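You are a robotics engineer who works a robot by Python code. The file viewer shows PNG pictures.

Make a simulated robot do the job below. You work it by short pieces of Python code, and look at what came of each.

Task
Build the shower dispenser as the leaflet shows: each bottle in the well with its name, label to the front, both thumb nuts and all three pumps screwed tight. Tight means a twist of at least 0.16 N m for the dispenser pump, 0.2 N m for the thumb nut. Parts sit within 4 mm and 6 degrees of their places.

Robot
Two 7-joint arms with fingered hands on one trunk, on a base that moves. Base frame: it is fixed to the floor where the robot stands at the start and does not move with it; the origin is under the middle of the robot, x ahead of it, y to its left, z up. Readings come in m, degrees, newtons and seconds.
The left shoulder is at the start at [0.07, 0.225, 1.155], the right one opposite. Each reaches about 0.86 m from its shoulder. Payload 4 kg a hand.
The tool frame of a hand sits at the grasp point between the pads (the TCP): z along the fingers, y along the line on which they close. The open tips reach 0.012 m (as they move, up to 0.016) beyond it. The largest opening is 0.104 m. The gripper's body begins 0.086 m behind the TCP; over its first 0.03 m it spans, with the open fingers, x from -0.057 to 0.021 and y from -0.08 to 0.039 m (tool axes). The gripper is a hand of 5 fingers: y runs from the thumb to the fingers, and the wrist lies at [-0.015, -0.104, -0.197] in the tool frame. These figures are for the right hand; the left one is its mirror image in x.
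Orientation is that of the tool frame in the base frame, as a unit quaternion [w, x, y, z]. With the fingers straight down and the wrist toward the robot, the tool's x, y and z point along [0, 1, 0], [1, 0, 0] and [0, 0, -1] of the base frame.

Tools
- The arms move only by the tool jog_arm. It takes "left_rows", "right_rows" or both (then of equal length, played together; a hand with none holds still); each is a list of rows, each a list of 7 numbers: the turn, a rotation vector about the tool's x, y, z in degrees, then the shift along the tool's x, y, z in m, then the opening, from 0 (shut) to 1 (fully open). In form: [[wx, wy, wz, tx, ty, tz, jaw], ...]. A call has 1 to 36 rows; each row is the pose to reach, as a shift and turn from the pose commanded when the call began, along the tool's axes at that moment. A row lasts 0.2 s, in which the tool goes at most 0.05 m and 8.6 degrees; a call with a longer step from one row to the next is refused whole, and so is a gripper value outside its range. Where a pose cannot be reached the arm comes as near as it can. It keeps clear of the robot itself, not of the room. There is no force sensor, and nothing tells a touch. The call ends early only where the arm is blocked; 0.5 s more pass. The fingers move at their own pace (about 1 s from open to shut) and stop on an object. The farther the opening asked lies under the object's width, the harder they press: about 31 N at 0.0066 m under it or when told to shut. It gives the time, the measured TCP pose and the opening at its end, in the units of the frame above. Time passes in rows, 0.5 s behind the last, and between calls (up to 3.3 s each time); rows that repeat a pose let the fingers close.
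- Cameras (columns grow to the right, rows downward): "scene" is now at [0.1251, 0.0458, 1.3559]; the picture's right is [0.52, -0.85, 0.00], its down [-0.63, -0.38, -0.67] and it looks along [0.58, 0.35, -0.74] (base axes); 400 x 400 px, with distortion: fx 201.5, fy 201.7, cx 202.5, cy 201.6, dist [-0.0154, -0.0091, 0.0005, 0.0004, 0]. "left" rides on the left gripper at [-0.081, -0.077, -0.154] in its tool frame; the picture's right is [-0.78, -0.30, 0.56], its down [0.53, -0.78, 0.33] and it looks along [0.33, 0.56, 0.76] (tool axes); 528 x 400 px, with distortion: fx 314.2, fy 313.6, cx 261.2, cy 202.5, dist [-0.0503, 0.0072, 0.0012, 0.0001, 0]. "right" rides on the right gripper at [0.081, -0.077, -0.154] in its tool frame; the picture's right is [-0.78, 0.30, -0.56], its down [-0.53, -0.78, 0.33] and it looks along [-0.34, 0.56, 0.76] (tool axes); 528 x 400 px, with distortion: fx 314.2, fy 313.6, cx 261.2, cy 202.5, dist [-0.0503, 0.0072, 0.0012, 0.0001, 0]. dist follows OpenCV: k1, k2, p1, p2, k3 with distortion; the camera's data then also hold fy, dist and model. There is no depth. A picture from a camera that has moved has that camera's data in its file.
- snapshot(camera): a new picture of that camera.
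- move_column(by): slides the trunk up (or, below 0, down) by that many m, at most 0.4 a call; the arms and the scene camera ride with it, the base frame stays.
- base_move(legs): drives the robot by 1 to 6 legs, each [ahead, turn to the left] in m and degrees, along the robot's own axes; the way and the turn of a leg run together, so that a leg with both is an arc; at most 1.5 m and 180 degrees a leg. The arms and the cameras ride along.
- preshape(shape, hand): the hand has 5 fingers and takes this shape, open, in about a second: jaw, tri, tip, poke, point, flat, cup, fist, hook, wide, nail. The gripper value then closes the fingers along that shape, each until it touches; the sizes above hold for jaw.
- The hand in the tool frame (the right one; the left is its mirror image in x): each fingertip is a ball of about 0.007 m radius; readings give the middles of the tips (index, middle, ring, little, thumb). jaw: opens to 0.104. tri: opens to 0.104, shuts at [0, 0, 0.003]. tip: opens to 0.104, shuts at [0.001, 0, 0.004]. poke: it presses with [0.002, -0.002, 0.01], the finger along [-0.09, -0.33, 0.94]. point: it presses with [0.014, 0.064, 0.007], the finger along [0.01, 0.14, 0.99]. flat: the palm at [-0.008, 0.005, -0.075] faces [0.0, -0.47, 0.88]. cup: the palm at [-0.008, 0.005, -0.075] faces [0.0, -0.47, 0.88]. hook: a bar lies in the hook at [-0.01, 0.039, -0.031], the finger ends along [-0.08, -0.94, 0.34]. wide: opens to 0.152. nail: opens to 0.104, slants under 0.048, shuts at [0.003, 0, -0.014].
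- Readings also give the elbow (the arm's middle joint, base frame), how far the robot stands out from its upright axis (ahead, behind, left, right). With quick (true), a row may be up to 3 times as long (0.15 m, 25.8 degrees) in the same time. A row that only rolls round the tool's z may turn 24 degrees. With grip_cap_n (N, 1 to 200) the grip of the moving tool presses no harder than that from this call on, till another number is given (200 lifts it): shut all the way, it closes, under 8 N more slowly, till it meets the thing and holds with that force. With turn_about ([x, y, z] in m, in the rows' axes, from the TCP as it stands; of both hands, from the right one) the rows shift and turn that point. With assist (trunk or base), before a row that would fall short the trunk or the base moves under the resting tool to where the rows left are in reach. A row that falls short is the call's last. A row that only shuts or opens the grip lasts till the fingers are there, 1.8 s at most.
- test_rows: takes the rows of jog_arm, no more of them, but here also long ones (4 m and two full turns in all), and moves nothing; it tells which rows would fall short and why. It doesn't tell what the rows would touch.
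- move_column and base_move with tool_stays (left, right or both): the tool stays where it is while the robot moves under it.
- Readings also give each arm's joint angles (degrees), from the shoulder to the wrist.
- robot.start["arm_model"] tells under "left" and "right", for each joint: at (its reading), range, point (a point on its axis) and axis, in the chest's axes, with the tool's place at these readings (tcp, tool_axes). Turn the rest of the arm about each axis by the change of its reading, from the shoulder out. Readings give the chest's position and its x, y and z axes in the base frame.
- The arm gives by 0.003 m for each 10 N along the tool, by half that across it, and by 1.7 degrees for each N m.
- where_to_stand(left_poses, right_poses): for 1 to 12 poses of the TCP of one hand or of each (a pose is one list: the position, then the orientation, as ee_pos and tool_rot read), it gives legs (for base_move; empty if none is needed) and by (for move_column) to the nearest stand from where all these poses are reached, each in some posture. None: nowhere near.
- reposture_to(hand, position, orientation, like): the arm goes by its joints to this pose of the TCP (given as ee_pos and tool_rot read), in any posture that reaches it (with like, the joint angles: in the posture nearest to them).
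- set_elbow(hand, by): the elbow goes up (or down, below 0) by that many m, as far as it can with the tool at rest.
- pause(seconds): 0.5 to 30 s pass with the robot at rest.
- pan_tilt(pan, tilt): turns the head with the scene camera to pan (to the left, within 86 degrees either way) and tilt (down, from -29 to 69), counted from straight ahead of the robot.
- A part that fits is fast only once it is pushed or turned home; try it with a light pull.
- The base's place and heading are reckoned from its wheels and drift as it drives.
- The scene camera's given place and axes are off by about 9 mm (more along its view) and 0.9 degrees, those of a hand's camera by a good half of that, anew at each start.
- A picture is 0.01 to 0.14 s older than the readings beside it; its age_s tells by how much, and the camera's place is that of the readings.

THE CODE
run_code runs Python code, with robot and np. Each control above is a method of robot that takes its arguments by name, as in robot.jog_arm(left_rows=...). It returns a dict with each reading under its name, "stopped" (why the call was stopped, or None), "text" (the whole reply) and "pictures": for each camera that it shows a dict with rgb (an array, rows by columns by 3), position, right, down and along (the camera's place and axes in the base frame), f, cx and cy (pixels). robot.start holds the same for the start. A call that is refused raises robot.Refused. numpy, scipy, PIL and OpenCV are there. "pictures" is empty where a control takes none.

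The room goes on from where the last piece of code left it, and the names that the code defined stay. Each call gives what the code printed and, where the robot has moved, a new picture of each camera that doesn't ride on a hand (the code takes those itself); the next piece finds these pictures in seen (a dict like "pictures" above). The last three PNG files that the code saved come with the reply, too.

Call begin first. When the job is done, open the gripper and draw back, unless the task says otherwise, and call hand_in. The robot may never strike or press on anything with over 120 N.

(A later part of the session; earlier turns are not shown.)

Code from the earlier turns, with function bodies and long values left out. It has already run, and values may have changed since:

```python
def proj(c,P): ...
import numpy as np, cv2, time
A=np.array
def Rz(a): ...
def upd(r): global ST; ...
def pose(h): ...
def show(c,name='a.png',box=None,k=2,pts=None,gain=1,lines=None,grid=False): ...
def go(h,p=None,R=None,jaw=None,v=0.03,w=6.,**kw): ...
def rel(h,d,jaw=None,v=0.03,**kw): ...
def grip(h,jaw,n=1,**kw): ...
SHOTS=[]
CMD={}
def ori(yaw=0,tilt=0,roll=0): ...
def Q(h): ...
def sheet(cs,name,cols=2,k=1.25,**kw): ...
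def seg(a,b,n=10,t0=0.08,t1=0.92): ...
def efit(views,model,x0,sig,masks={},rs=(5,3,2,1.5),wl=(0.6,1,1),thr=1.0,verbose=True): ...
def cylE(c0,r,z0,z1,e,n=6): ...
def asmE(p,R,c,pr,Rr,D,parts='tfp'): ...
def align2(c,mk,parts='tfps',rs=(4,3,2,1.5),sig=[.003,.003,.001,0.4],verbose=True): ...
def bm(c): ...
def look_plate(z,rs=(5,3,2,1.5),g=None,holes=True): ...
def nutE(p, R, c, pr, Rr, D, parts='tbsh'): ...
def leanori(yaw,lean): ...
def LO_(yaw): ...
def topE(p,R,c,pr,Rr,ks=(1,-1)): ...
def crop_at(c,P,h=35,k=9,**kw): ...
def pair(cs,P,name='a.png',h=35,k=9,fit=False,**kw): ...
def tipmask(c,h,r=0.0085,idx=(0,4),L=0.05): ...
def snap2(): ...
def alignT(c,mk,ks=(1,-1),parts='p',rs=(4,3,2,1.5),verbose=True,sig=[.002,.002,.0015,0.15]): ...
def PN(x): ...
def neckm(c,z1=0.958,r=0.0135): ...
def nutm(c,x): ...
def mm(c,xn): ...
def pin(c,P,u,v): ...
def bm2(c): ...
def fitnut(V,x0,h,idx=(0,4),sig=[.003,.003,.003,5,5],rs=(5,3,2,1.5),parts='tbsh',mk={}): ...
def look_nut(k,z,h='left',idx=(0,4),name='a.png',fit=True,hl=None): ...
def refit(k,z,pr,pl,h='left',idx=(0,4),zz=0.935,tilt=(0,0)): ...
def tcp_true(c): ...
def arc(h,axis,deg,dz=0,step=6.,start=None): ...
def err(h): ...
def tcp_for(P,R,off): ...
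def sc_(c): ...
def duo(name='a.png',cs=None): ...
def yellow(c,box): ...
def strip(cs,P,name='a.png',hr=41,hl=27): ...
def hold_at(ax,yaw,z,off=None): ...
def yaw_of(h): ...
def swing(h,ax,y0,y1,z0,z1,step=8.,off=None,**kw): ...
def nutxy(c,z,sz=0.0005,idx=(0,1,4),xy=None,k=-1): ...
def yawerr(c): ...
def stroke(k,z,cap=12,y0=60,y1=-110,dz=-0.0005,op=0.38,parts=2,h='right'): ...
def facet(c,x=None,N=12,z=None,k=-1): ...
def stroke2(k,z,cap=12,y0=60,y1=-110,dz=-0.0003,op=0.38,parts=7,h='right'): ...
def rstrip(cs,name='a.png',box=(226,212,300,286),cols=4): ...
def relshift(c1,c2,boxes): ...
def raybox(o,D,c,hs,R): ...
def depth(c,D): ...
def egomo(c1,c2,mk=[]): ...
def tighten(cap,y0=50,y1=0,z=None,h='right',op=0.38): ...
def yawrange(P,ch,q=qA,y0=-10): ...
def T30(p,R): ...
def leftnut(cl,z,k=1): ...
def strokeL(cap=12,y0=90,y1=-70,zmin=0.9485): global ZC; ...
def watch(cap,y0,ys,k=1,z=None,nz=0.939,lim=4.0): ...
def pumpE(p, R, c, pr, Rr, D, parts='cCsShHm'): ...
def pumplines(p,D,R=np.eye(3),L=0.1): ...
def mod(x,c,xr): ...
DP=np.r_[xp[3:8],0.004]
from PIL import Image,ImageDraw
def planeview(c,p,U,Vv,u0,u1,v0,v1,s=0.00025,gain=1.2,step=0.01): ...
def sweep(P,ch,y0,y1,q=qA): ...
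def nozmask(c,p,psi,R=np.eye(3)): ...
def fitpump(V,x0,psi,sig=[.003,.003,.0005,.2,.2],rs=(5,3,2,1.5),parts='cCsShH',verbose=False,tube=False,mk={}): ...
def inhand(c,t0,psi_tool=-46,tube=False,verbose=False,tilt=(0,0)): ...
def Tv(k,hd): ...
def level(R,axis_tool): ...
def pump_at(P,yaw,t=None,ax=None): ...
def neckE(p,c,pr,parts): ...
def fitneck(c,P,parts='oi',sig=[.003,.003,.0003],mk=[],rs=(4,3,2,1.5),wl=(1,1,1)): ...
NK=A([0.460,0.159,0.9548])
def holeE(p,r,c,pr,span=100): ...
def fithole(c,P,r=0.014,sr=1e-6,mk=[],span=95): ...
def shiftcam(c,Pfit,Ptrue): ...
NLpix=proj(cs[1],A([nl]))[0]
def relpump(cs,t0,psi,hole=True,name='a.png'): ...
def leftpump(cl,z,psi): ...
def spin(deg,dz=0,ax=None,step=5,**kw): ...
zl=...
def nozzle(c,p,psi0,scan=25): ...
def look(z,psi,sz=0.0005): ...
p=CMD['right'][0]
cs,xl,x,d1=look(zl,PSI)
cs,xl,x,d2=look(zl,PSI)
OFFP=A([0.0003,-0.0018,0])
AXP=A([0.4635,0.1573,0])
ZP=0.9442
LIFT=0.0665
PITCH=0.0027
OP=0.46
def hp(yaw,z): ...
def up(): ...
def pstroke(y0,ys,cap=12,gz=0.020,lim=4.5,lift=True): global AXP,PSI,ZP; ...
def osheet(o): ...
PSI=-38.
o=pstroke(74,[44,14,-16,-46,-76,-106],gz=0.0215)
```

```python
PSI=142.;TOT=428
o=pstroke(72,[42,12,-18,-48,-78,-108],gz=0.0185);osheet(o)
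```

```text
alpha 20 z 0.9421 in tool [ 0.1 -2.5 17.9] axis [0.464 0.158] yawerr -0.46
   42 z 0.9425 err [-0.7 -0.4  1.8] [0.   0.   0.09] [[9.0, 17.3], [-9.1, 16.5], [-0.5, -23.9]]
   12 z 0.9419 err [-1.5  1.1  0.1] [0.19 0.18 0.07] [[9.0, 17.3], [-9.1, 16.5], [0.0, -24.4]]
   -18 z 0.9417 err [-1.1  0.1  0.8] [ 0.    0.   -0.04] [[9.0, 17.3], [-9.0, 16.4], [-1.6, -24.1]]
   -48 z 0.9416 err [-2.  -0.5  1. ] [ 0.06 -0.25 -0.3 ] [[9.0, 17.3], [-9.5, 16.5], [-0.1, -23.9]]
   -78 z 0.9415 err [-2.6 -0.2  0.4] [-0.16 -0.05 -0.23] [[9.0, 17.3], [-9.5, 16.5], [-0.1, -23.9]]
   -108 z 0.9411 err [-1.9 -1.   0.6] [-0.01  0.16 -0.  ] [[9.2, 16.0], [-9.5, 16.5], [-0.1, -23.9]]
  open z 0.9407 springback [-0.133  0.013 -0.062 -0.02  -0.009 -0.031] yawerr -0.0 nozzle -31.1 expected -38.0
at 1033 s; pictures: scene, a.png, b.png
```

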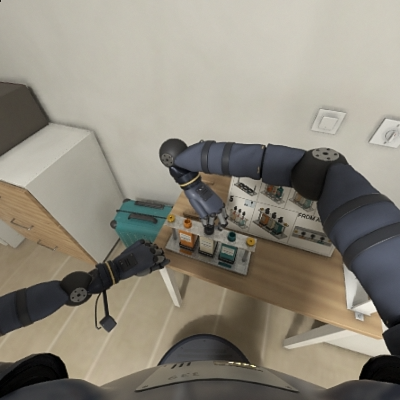

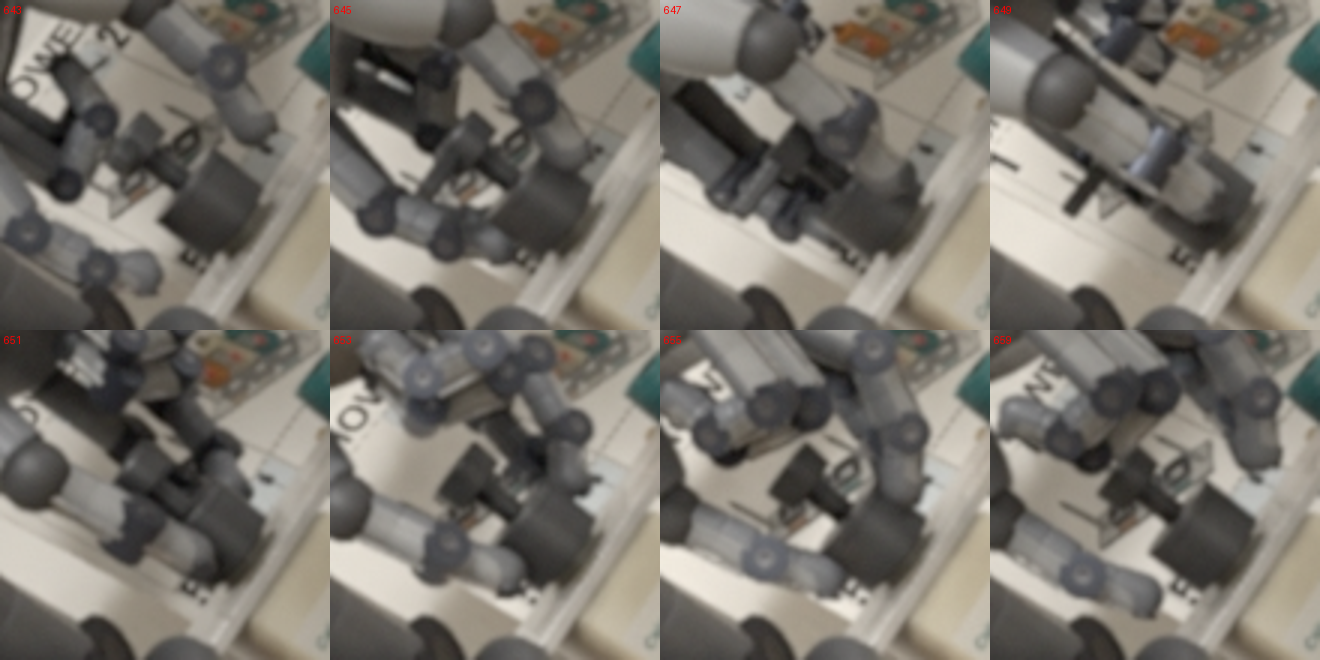

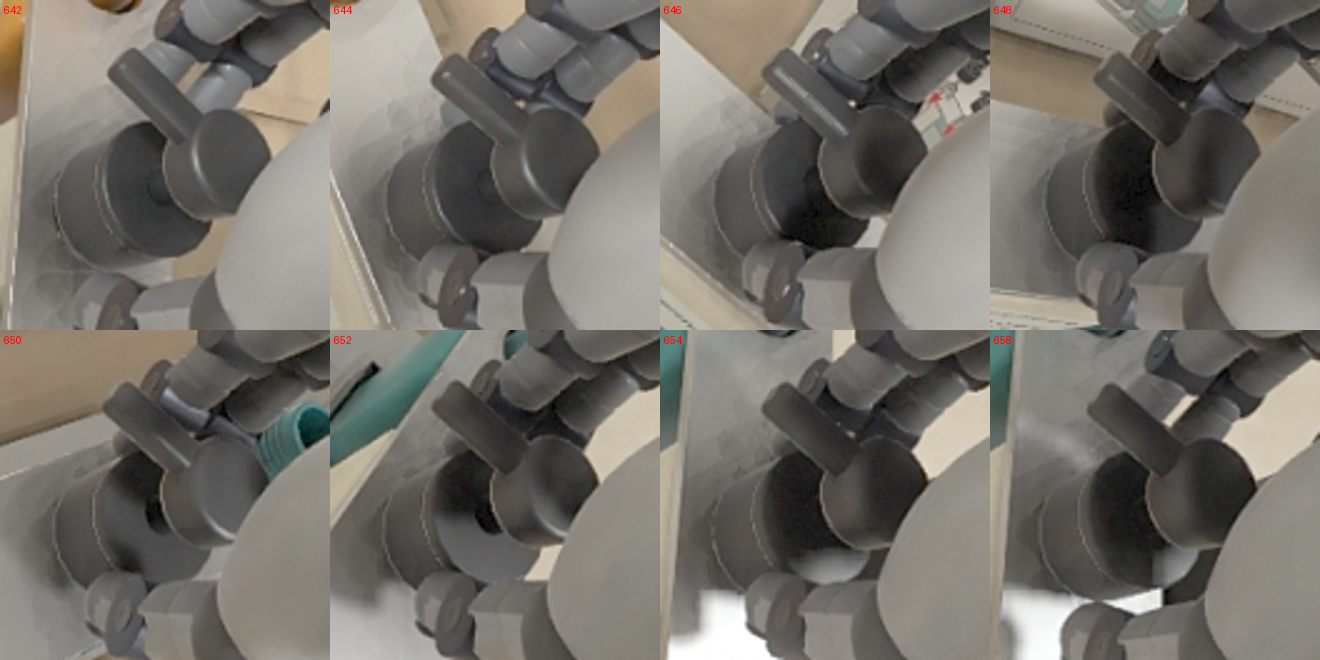

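```python
PSI=-31.;PITCH=0.003
o=pstroke(76,[46,16,-14,-44,-74],gz=0.020);osheet(o)
```

```text
alpha 197 z 0.9406 in tool [-0.2 -1.  21.7] axis [0.4642 0.1577] yawerr -0.16
   46 z 0.9411 err [-1.4  0.2  0.5] [ 0.03  0.16 -0.18] [[8.6, 16.9], [-8.5, 18.0], [0.1, -24.2]]
   16 z 0.9410 err [-1.4  0.4  0.6] [-0.07  0.22 -0.26] [[8.6, 16.9], [-8.5, 18.0], [-1.2, -22.8]]
   -14 z 0.9411 err [-0.9 -0.1 -0.6] [-0.13  0.22 -0.16] [[8.6, 16.9], [-8.5, 18.0], [-1.1, -23.4]]
   -44 z 0.9410 err [-1.2  0.7  1. ] [-0.22  0.04 -0.17] [[7.5, 17.1], [-8.6, 16.8], [-0.4, -24.0]]
   -74 z 0.9402 err [-1.4 -0.8  0.3] [ 0.05  0.1  -0.17] [[8.3, 15.9], [-8.6, 18.7], [-0.9, -25.0]]
  open z 0.9388 springback [-0.529 -0.767  2.055  0.002 -0.018  0.005] yawerr -0.09 nozzle -175.6 expected -181.0
at 1054 s; pictures: scene, a.png, b.png
```

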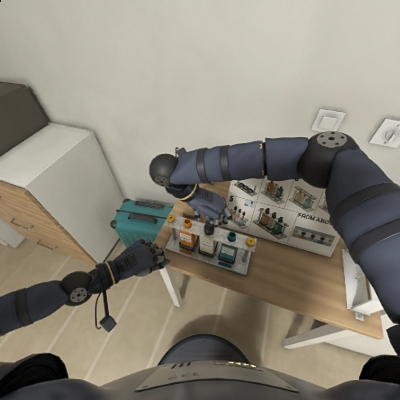

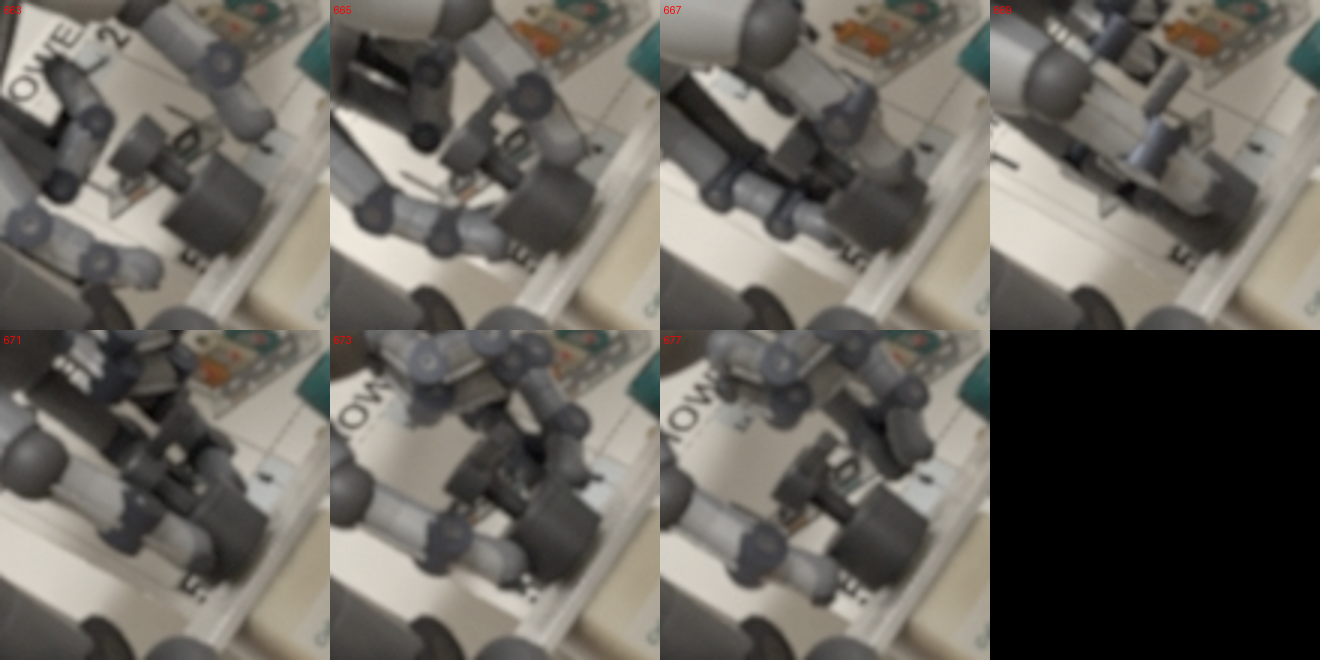

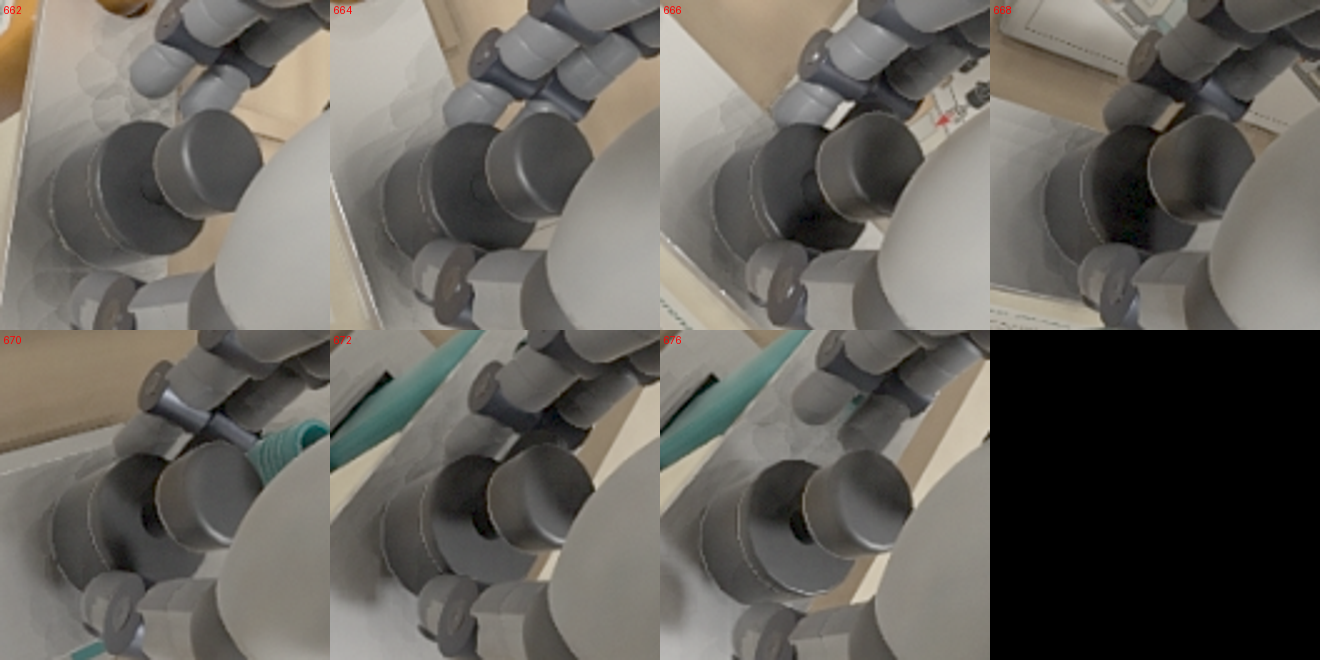

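```python
PSI=182.
def noz_track(o,psi0,y0,ys):
    res=[]
    for cs,y in zip(o,[y0]+list(ys)):
        c=cs[0];x=fitpump([c],np.r_[NK[:2]+[0.002,0],ZP,0,0],psi0+y-y0,sig=[.003,.003,.001,.3,.3])
        g=psi0+y-y0 if not res else res[-1]+(y-yp)*0.8;yp=y
        res.append(round(float(nozzle(c,x[:3],g)),1))
    return res
ys=[52,32,12,-8,-28,-48,-68,-88,-108]
o=pstroke(72,ys,gz=0.0185);osheet(o);print(noz_track(o[:-1],182,72,ys))
```

```text
alpha -20 z 0.9381 in tool [ 0.1 -1.5 19.1] axis [0.464  0.1581] yawerr -0.36
   52 z 0.9400 err [-1.2 -0.4  0.8] [ 0.14 -0.18 -0.15] [[7.4, 19.0], [-9.3, 17.9], [-1.6, -22.2]]
   32 z 0.9395 err [-1.3 -0.1  0.7] [ 0.26  0.   -0.2 ] [[7.4, 19.0], [-9.3, 17.9], [-1.6, -22.2]]
   12 z 0.9396 err [-1.9 -0.1  1.5] [ 0.14 -0.08  0.18] [[8.8, 19.9], [-9.3, 17.9], [-0.3, -23.2]]
   -8 z 0.9398 err [-2.1 -0.1  1.4] [-0.23 -0.03 -0.21] [[8.8, 19.9], [-9.3, 17.9], [-0.3, -23.2]]
   -28 z 0.9397 err [-1.6  0.7  1.6] [-0.23  0.01 -0.32] [[8.8, 19.9], [-9.3, 17.9], [-0.3, -23.2]]
   -48 z 0.9390 err [-3.9 -0.4  1.8] [-0.03 -0.11 -0.15] [[7.8, 19.0], [-9.1, 17.0], [1.3, -22.4]]
   -68 z 0.9386 err [-3.  -0.5  1.8] [-0.2  -0.17 -0.25] [[9.2, 18.0], [-8.9, 16.8], [-0.7, -22.5]]
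   -88 z 0.9384 err [-2.7  0.1  1.7] [-0.38 -0.16 -0.05] [[9.2, 18.0], [-8.2, 18.1], [-3.4, -21.5]]
   -108 z 0.9379 err [-0.6  0.8  0.4] [0.   0.   0.51] [[9.2, 18.0], [-8.4, 16.5], [-2.8, -21.2]]
  open z 0.9374 springback [ 0.379 -0.881 -0.315 -0.011  0.003 -0.505] yawerr -0.0 nozzle -1.5 expected 2.0
[187.6, 170.6, 151.9, 132.7, 111.5, 91.4, 69.3, 52.0, 41.3, 29.6]
at 1077 s; pictures: scene, a.png, b.png
```

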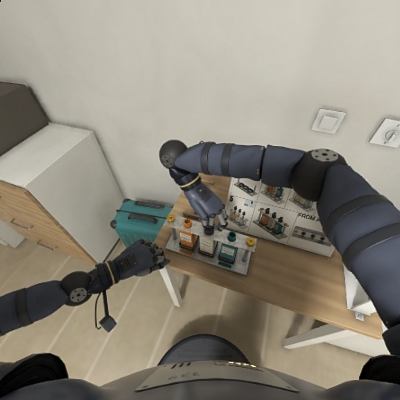

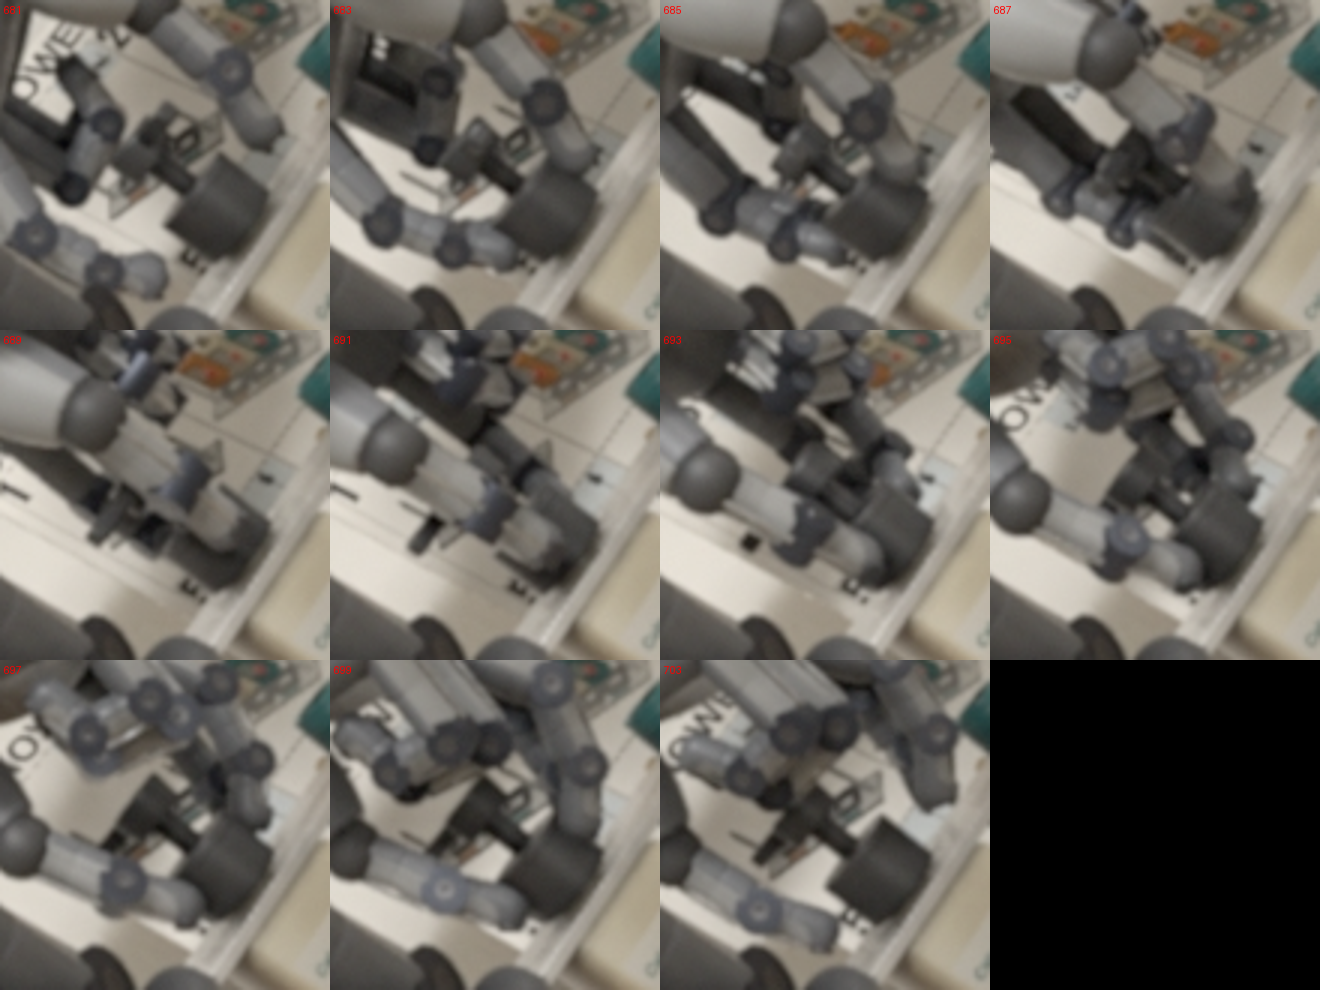

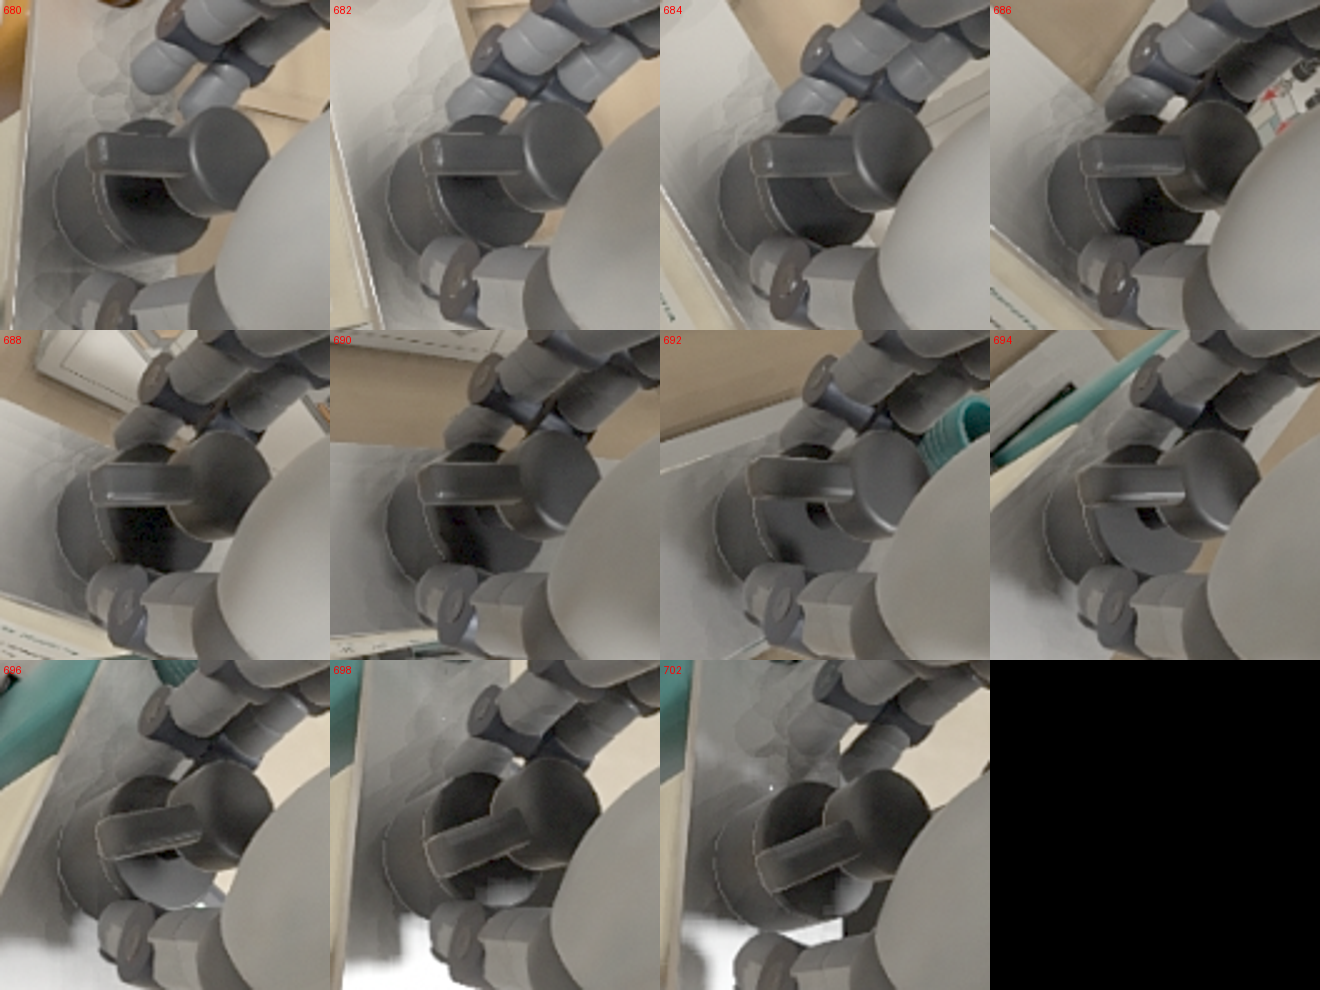

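```python
PSI=30.
o=pstroke(-105,[-85,-65,-25,25,75],gz=0.019,cap=14);osheet(o)
print(noz_track(o[:3],30,-105,[-85,-65]))
```

```text
alpha -45 z 0.9379 in tool [ 0.2 -2.7 19. ] axis [0.4646 0.1592] yawerr -0.28
   -85 z 0.9379 err [-2.7 -1.4  0.8] [ 0.02  0.26 -0.41] [[9.1, 17.9], [-9.4, 14.7], [4.1, -23.1]]
   -65 z 0.9385 err [-1.3 -0.   0.4] [ 0.04  0.11 -0.09] [[8.2, 17.4], [-7.6, 17.3], [-2.8, -23.1]]
   -25 z 0.9357 err [-1.8 -1.1  0.5] [-0.23 -0.11 -0.19] [[8.9, 16.9], [-8.6, 16.1], [0.8, -23.0]]
   25 z 0.9364 err [-0.3 -1.3  0.9] [-0.12 -0.3  -0.21] [[8.9, 16.9], [-8.1, 16.2], [-0.7, -22.6]]
   75 z 0.9396 err [-0.4 -0.4  0.3] [ 0.    0.   -0.18] [[8.9, 16.9], [-8.3, 15.8], [-0.7, -22.6]]
  open z 0.9384 springback [-1.273  0.103  1.041 -0.018  0.01   0.064] yawerr -0.08 nozzle 201.9 expected 210.0
[27.6, 50.0, 66.0]
at 1096 s; pictures: scene, a.png, b.png
```

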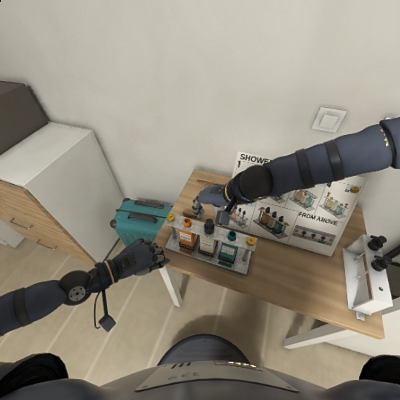

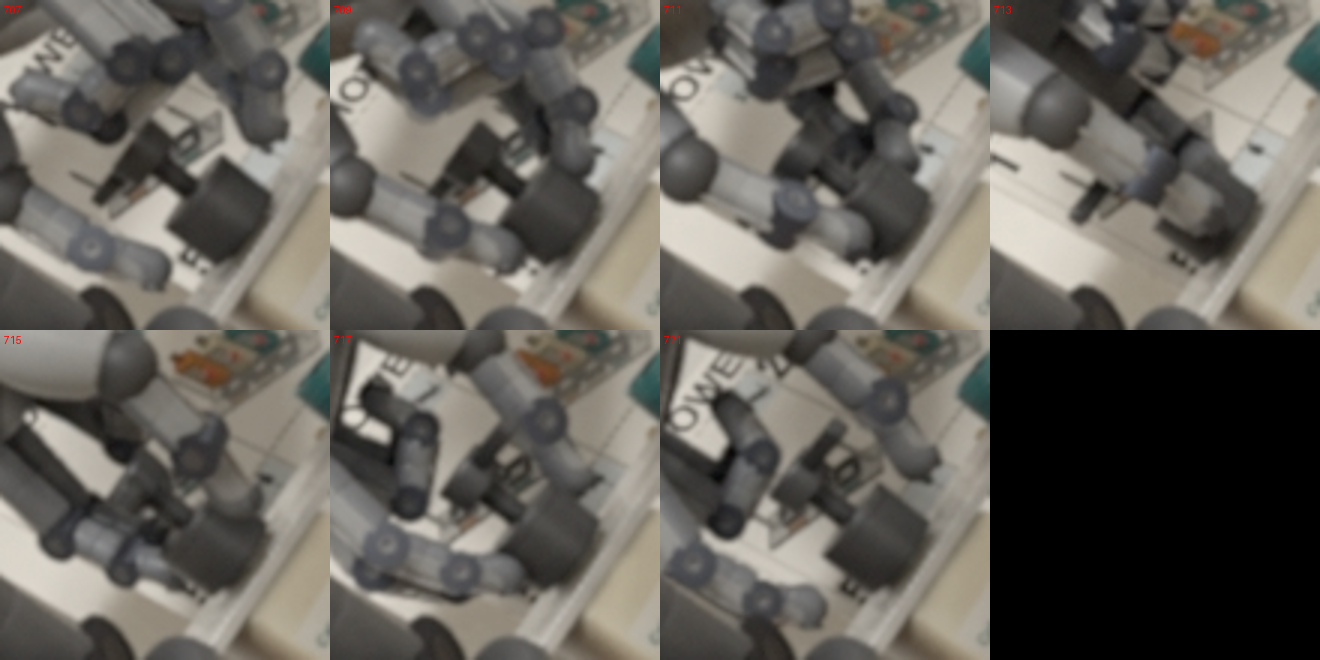

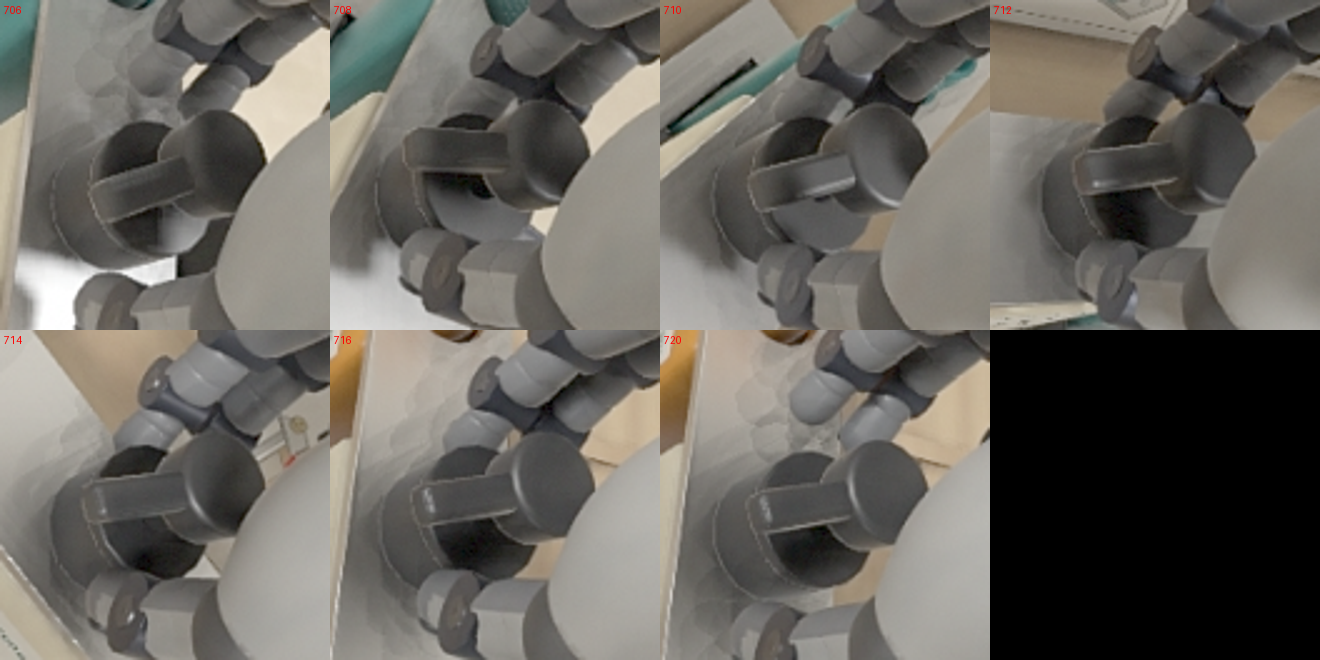

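```python
def nozbox(p,psi,w=0.0037,z0=0.0405,z1=0.0475,L=0.034):
    d=Rz(psi)@A([1,0,0.]);n=A([-d[1],d[0],0]);f=lambda a,b,z:p+d*a+n*b+A([0,0,z])
    return [[f(0.011,-w,z),f(L,-w,z),f(L,w,z),f(0.011,w,z)] for z in (z0,z1)]
def headfit(c,z,psi):
    return fitpump([c],np.r_[NK[:2]+[0.002,0],z,0,0],psi,sig=[.003,.003,.0007,.3,.3])[:3]
ims=[]
for i,psi in ((706,30),(720,200),(680,187),(642,142),(618,-38),(604,30)):
    c={s['id']:s for s in SHOTS}[i];z={706:0.9378,720:0.9388,680:0.939,642:0.9421,618:0.9437,604:0.9442}[i];p=headfit(c,z,psi)
    u,v=proj(c,A([p+[0,0,0.04]]))[0];bx=(int(u-55),int(v-40),int(u+25),int(v+40))
    show(c,'t.png',box=bx,k=5.4,gain=2.5,lines=nozbox(p,psi));ims.append(Image.open('t.png').convert('RGB').resize((432,432)))
sh=Image.new('RGB',(432*3,864))
for j,im in enumerate(ims): sh.paste(im,(432*(j%3),432*(j//3)))
sh.save('a.png');import os;os.remove('t.png')
```

```text
at 1096 s; pictures: a.png
```

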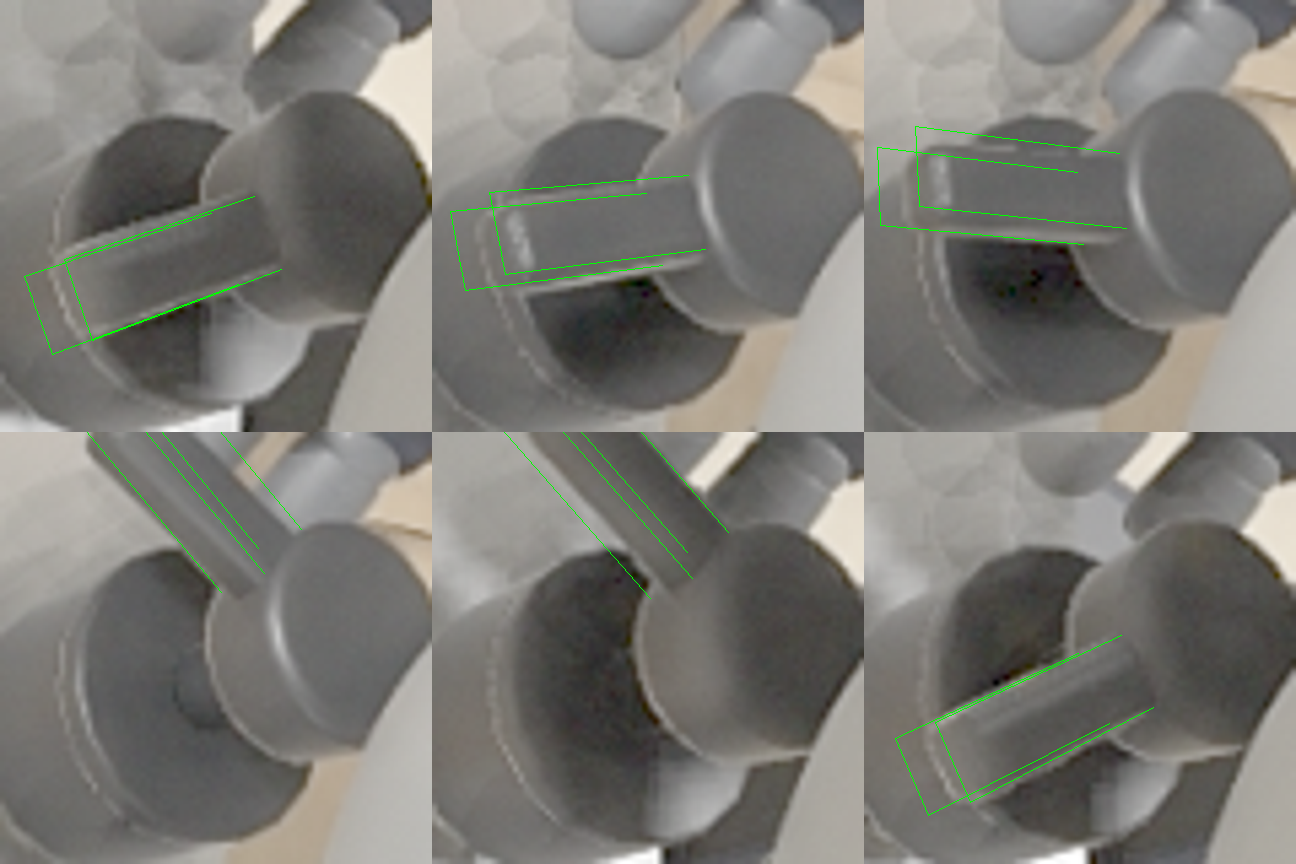

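```python
PSI=202.
o=pstroke(-76,[0,75],gz=0.0208);PSI-=360
print('PSI',PSI)
o=pstroke(-105,[-15,75],gz=0.019);osheet(o)
```

```text
alpha 172 z 0.9393 in tool [ 0.4 -1.6 21.8] axis [0.4642 0.1596] yawerr -0.28
   0 z 0.9409 err [-1.1 -0.2 -0.5] [-0.06  0.34 -0.32] [[8.6, 18.5], [-8.9, 19.2], [-0.5, -21.7]]
   75 z 0.9413 err [ 0.1 -1.7  0. ] [-0.32 -0.02 -0.34] [[9.2, 17.5], [-8.9, 19.2], [-0.5, -21.7]]
  open z 0.9408 springback [-0.033  0.262  1.791  0.146 -0.063  0.035] yawerr -0.18 nozzle 353.0 expected 353.0
PSI -7.0
alpha -8 z 0.9404 in tool [ 0.  -2.5 20.3] axis [0.4649 0.1596] yawerr -0.34
   -15 z 0.9416 err [-1.6 -0.3  0.5] [-0.24  0.22 -0.25] [[8.9, 17.8], [-8.0, 17.7], [0.5, -21.6]]
   75 z 0.9419 err [-1.9 -1.3  1. ] [ 0.25 -0.07 -0.18] [[8.9, 17.8], [-9.1, 17.8], [0.8, -21.5]]
  open z 0.9420 springback [-0.189  0.632  0.057  0.039 -0.001 -0.004] yawerr -0.18 nozzle 171.3 expected 173.0
at 1136 s; pictures: scene, a.png, b.png
```

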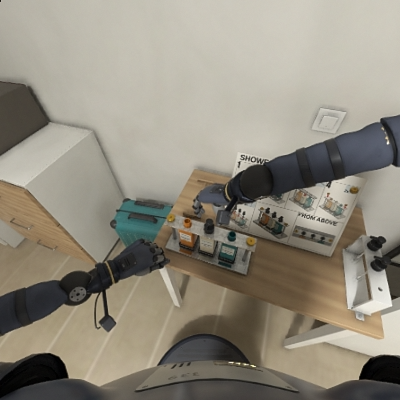

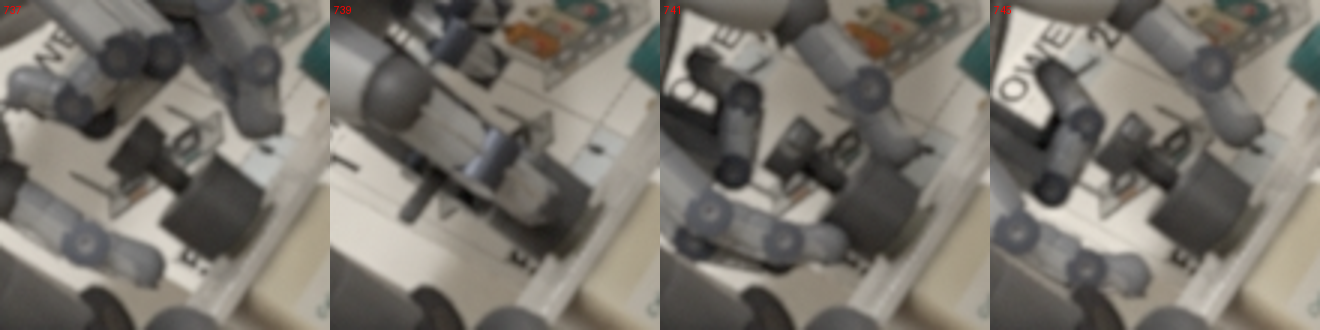

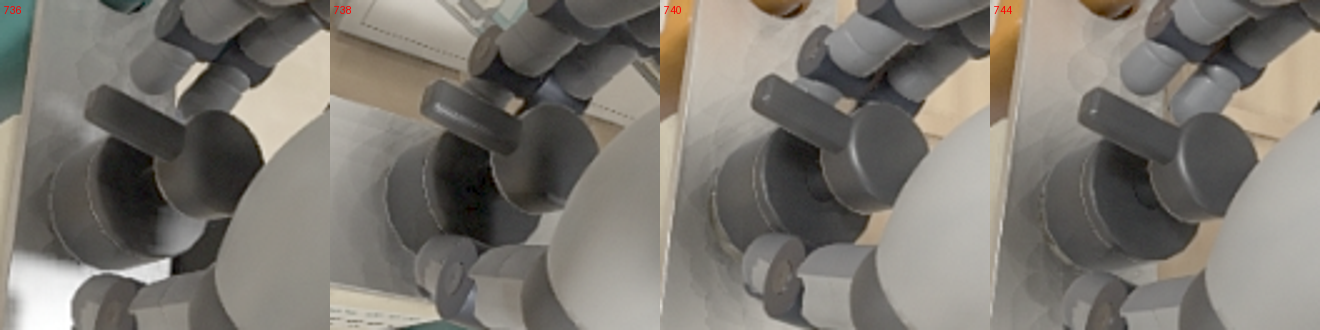

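```python
PSI=171.
o=pstroke(-107,[-15,75],gz=0.0205);PSI-=360
o=pstroke(-105,[-15,75],gz=0.019);osheet(o)
cs,xl,x,d=look(ZP,PSI);print(nozzle(cs[0],x[:3],PSI),xl[:3])
show(cs[0],'c.png',box=(170,190,290,310),k=7,gain=2.5,lines=nozbox(x[:3],nozzle(cs[0],x[:3],PSI)))
```

```text
alpha 172 z 0.9421 in tool [-0.3 -2.1 20.2] axis [0.4646 0.159 ] yawerr -0.23
   -15 z 0.9434 err [-1.4  0.2  0.1] [-0.24  0.1  -0.25] [[9.0, 17.1], [-9.4, 18.0], [1.0, -23.7]]
   75 z 0.9442 err [-1.  -0.3  0.8] [ 0.02 -0.32 -0.18] [[9.7, 17.3], [-8.1, 18.2], [-0.4, -23.4]]
  open z 0.9435 springback [-0.087 -0.114  0.992  0.035 -0.001  0.047] yawerr -0.08 nozzle 353.0 expected 353.0
alpha -8 z 0.9436 in tool [-0.3 -2.  19.3] axis [0.4652 0.1592] yawerr -0.34
   -15 z 0.9454 err [-2.1 -1.   1.6] [-0.36  0.21 -0.03] [[8.8, 18.6], [-9.2, 18.0], [0.7, -21.6]]
   75 z 0.9455 err [-0.1 -1.2 -0.2] [-0.02  0.32 -0.18] [[8.7, 17.4], [-9.2, 18.0], [0.7, -21.6]]
  open z 0.9451 springback [-0.212  0.192  0.509  0.089 -0.021 -0.082] yawerr -0.28 nozzle 168.4 expected 173.0
169.14119590662233 [0.46   0.1583 0.9453]
at 1179 s; pictures: scene, a.png, b.png, c.png
```

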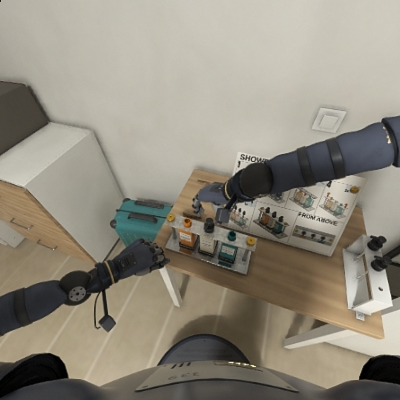

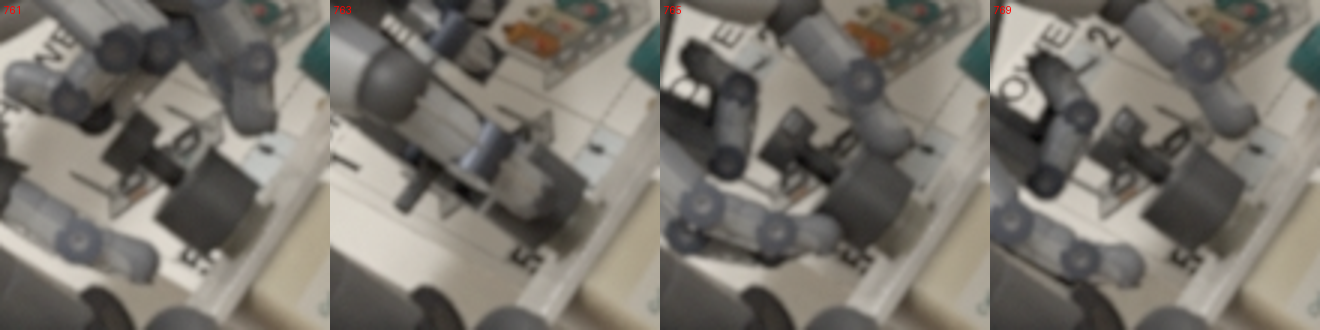

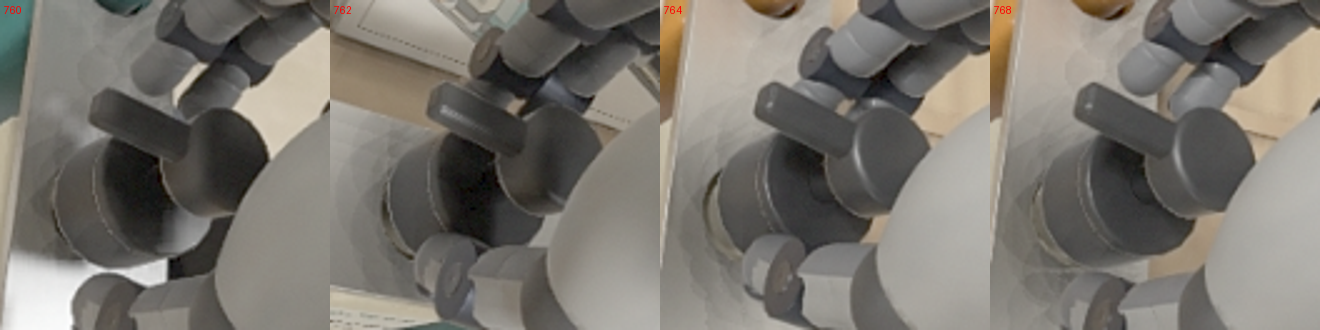

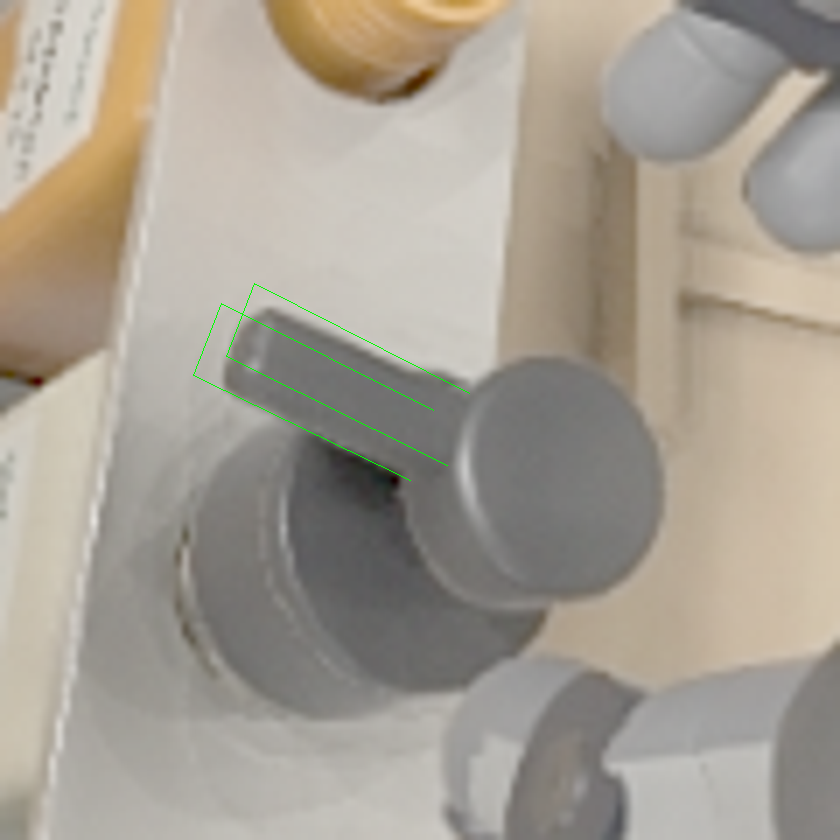

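```python
PSI=171.;y0=-110
swing('right',AXP,yaw_of('right'),y0,ZP+LIFT,ZP+LIFT,off=OFFP)
go('right',*hp(y0,ZP+0.034),v=0.01)
cs,xl,x,d=look(ZP,PSI);AXP[:2]=0.5*AXP[:2]+0.5*d[:2];dz=d[2]-x[2]
go('right',*hp(y0,xl[2]+dz+0.0205),v=0.005)
cs,xl,x,d=look(ZP,PSI);t=pose('right')[1].T@(x[:3]-tcp_true(cs[0]));print(t,AXP);o=[cs]
grip('right',0.0,grip_cap_n=12);zl=xl[2]
for dy,dz in ((25,0.002),(25,0.0005),(25,0.0005),(10,0.003)):
    spin(dy,dz);PSI+=dy
    cs=snap2();zl=leftpump(cs[1],zl,PSI)[2];o.append(cs);xi,ti=inhand(cs[0],t,psi_tool=169)
    print(PSI,round(zl,4),err('right')[0].round(1),err('right')[1].round(2),(ti*1000).round(1))
osheet(o)
```

```text
[-0.0003 -0.0016  0.0213] [0.4652 0.1591 0.    ]
196.0 0.9463 [-2.3  0.4 -1.2] [-0.13  0.22 -0.09] [-0.3 -2.2 19.7]
221.0 0.9504 [-0.7 -0.2  1.5] [-0.18 -0.18 -0.23] [-1.7 -1.4 19.7]
246.0 0.951 [-1.4 -1.1  1.7] [-0.14 -0.21 -0.13] [-1.2 -1.3 19.4]
256.0 0.9533 [-2.2 -0.9  0.5] [-0.   -0.11 -0.34] [-0.7 -1.3 19.6]
at 1194 s; pictures: scene, a.png, b.png
```

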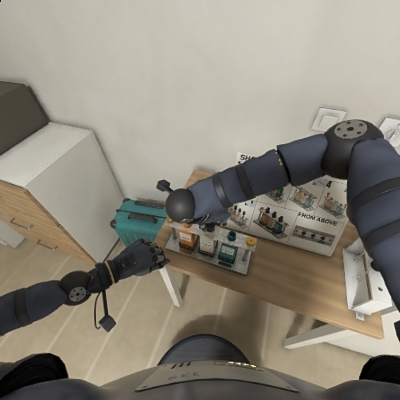

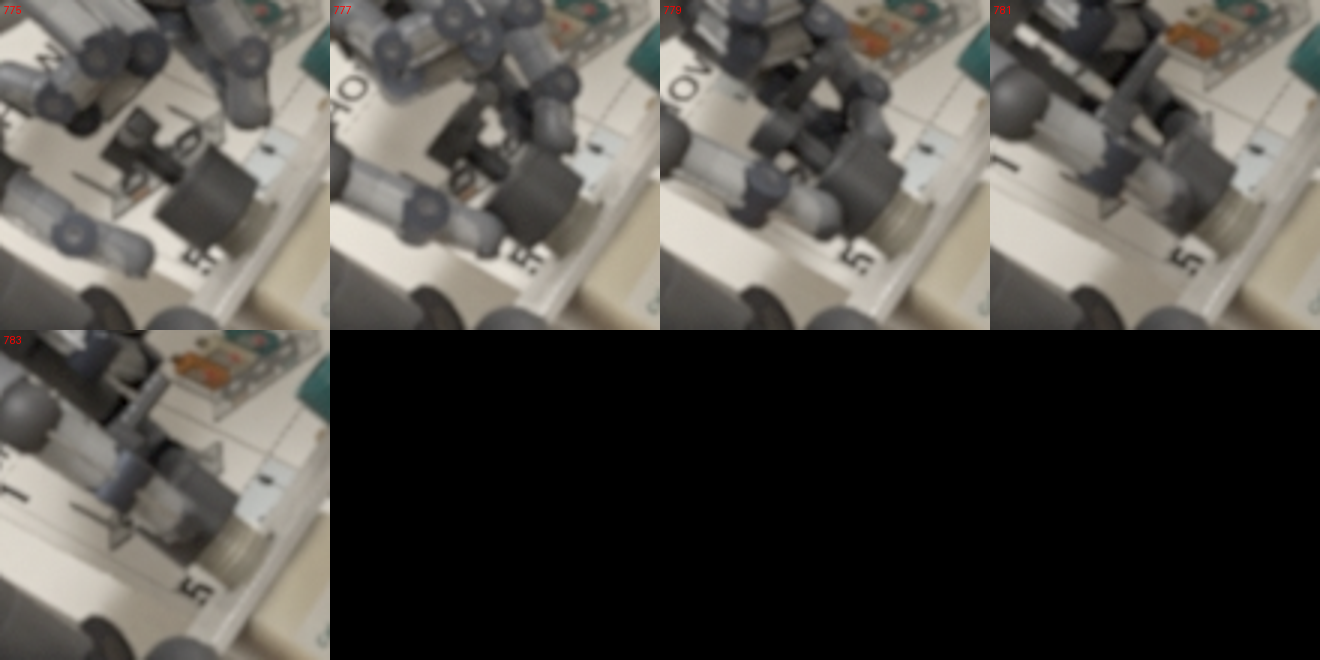

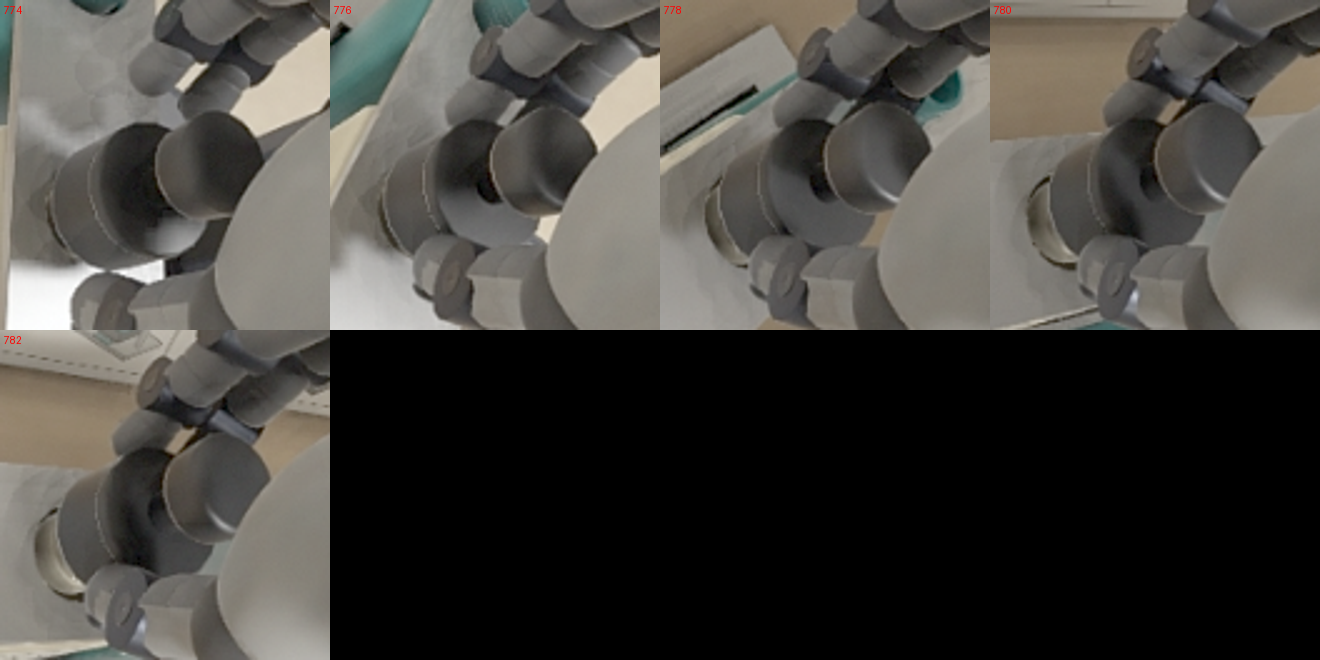

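```python
rel('right',[0,0,0.005],v=0.003)
spin(55);PSI+=55;csA=snap2()
xa=leftpump(csA[1],0.958,PSI);print(xa)
show(csA[1],'b.png',box=(190,80,290,180),k=9,gain=1.6,lines=nozbox(xa[:3],PSI))
spin(51);PSI+=51;print(PSI,yaw_of('right'),Q('right'))
cs=snap2();xi,ti=inhand(cs[0],ti,psi_tool=169);print(xi,ti);xr=relpump(cs,ti,PSI)
```

```text
[ 0.4602  0.1596  0.9587 -0.7839 -0.4521]
362.0 81.00000000000001 [ 102.9   25.7 -128.2  109.1 -118.5   22.9 -137.1]
[ 0.4631  0.16    0.9578 -1.4873 -0.4192] [ 0.0001 -0.0019  0.0181]
pins [-0.3  0.  -0.1] [-0.9 -2.8 -0.2] pump-neck mm [2.86 1.12 2.72] tilt [-1.3 -0.5]
at 1200 s; pictures: scene, b.png, a.png
```

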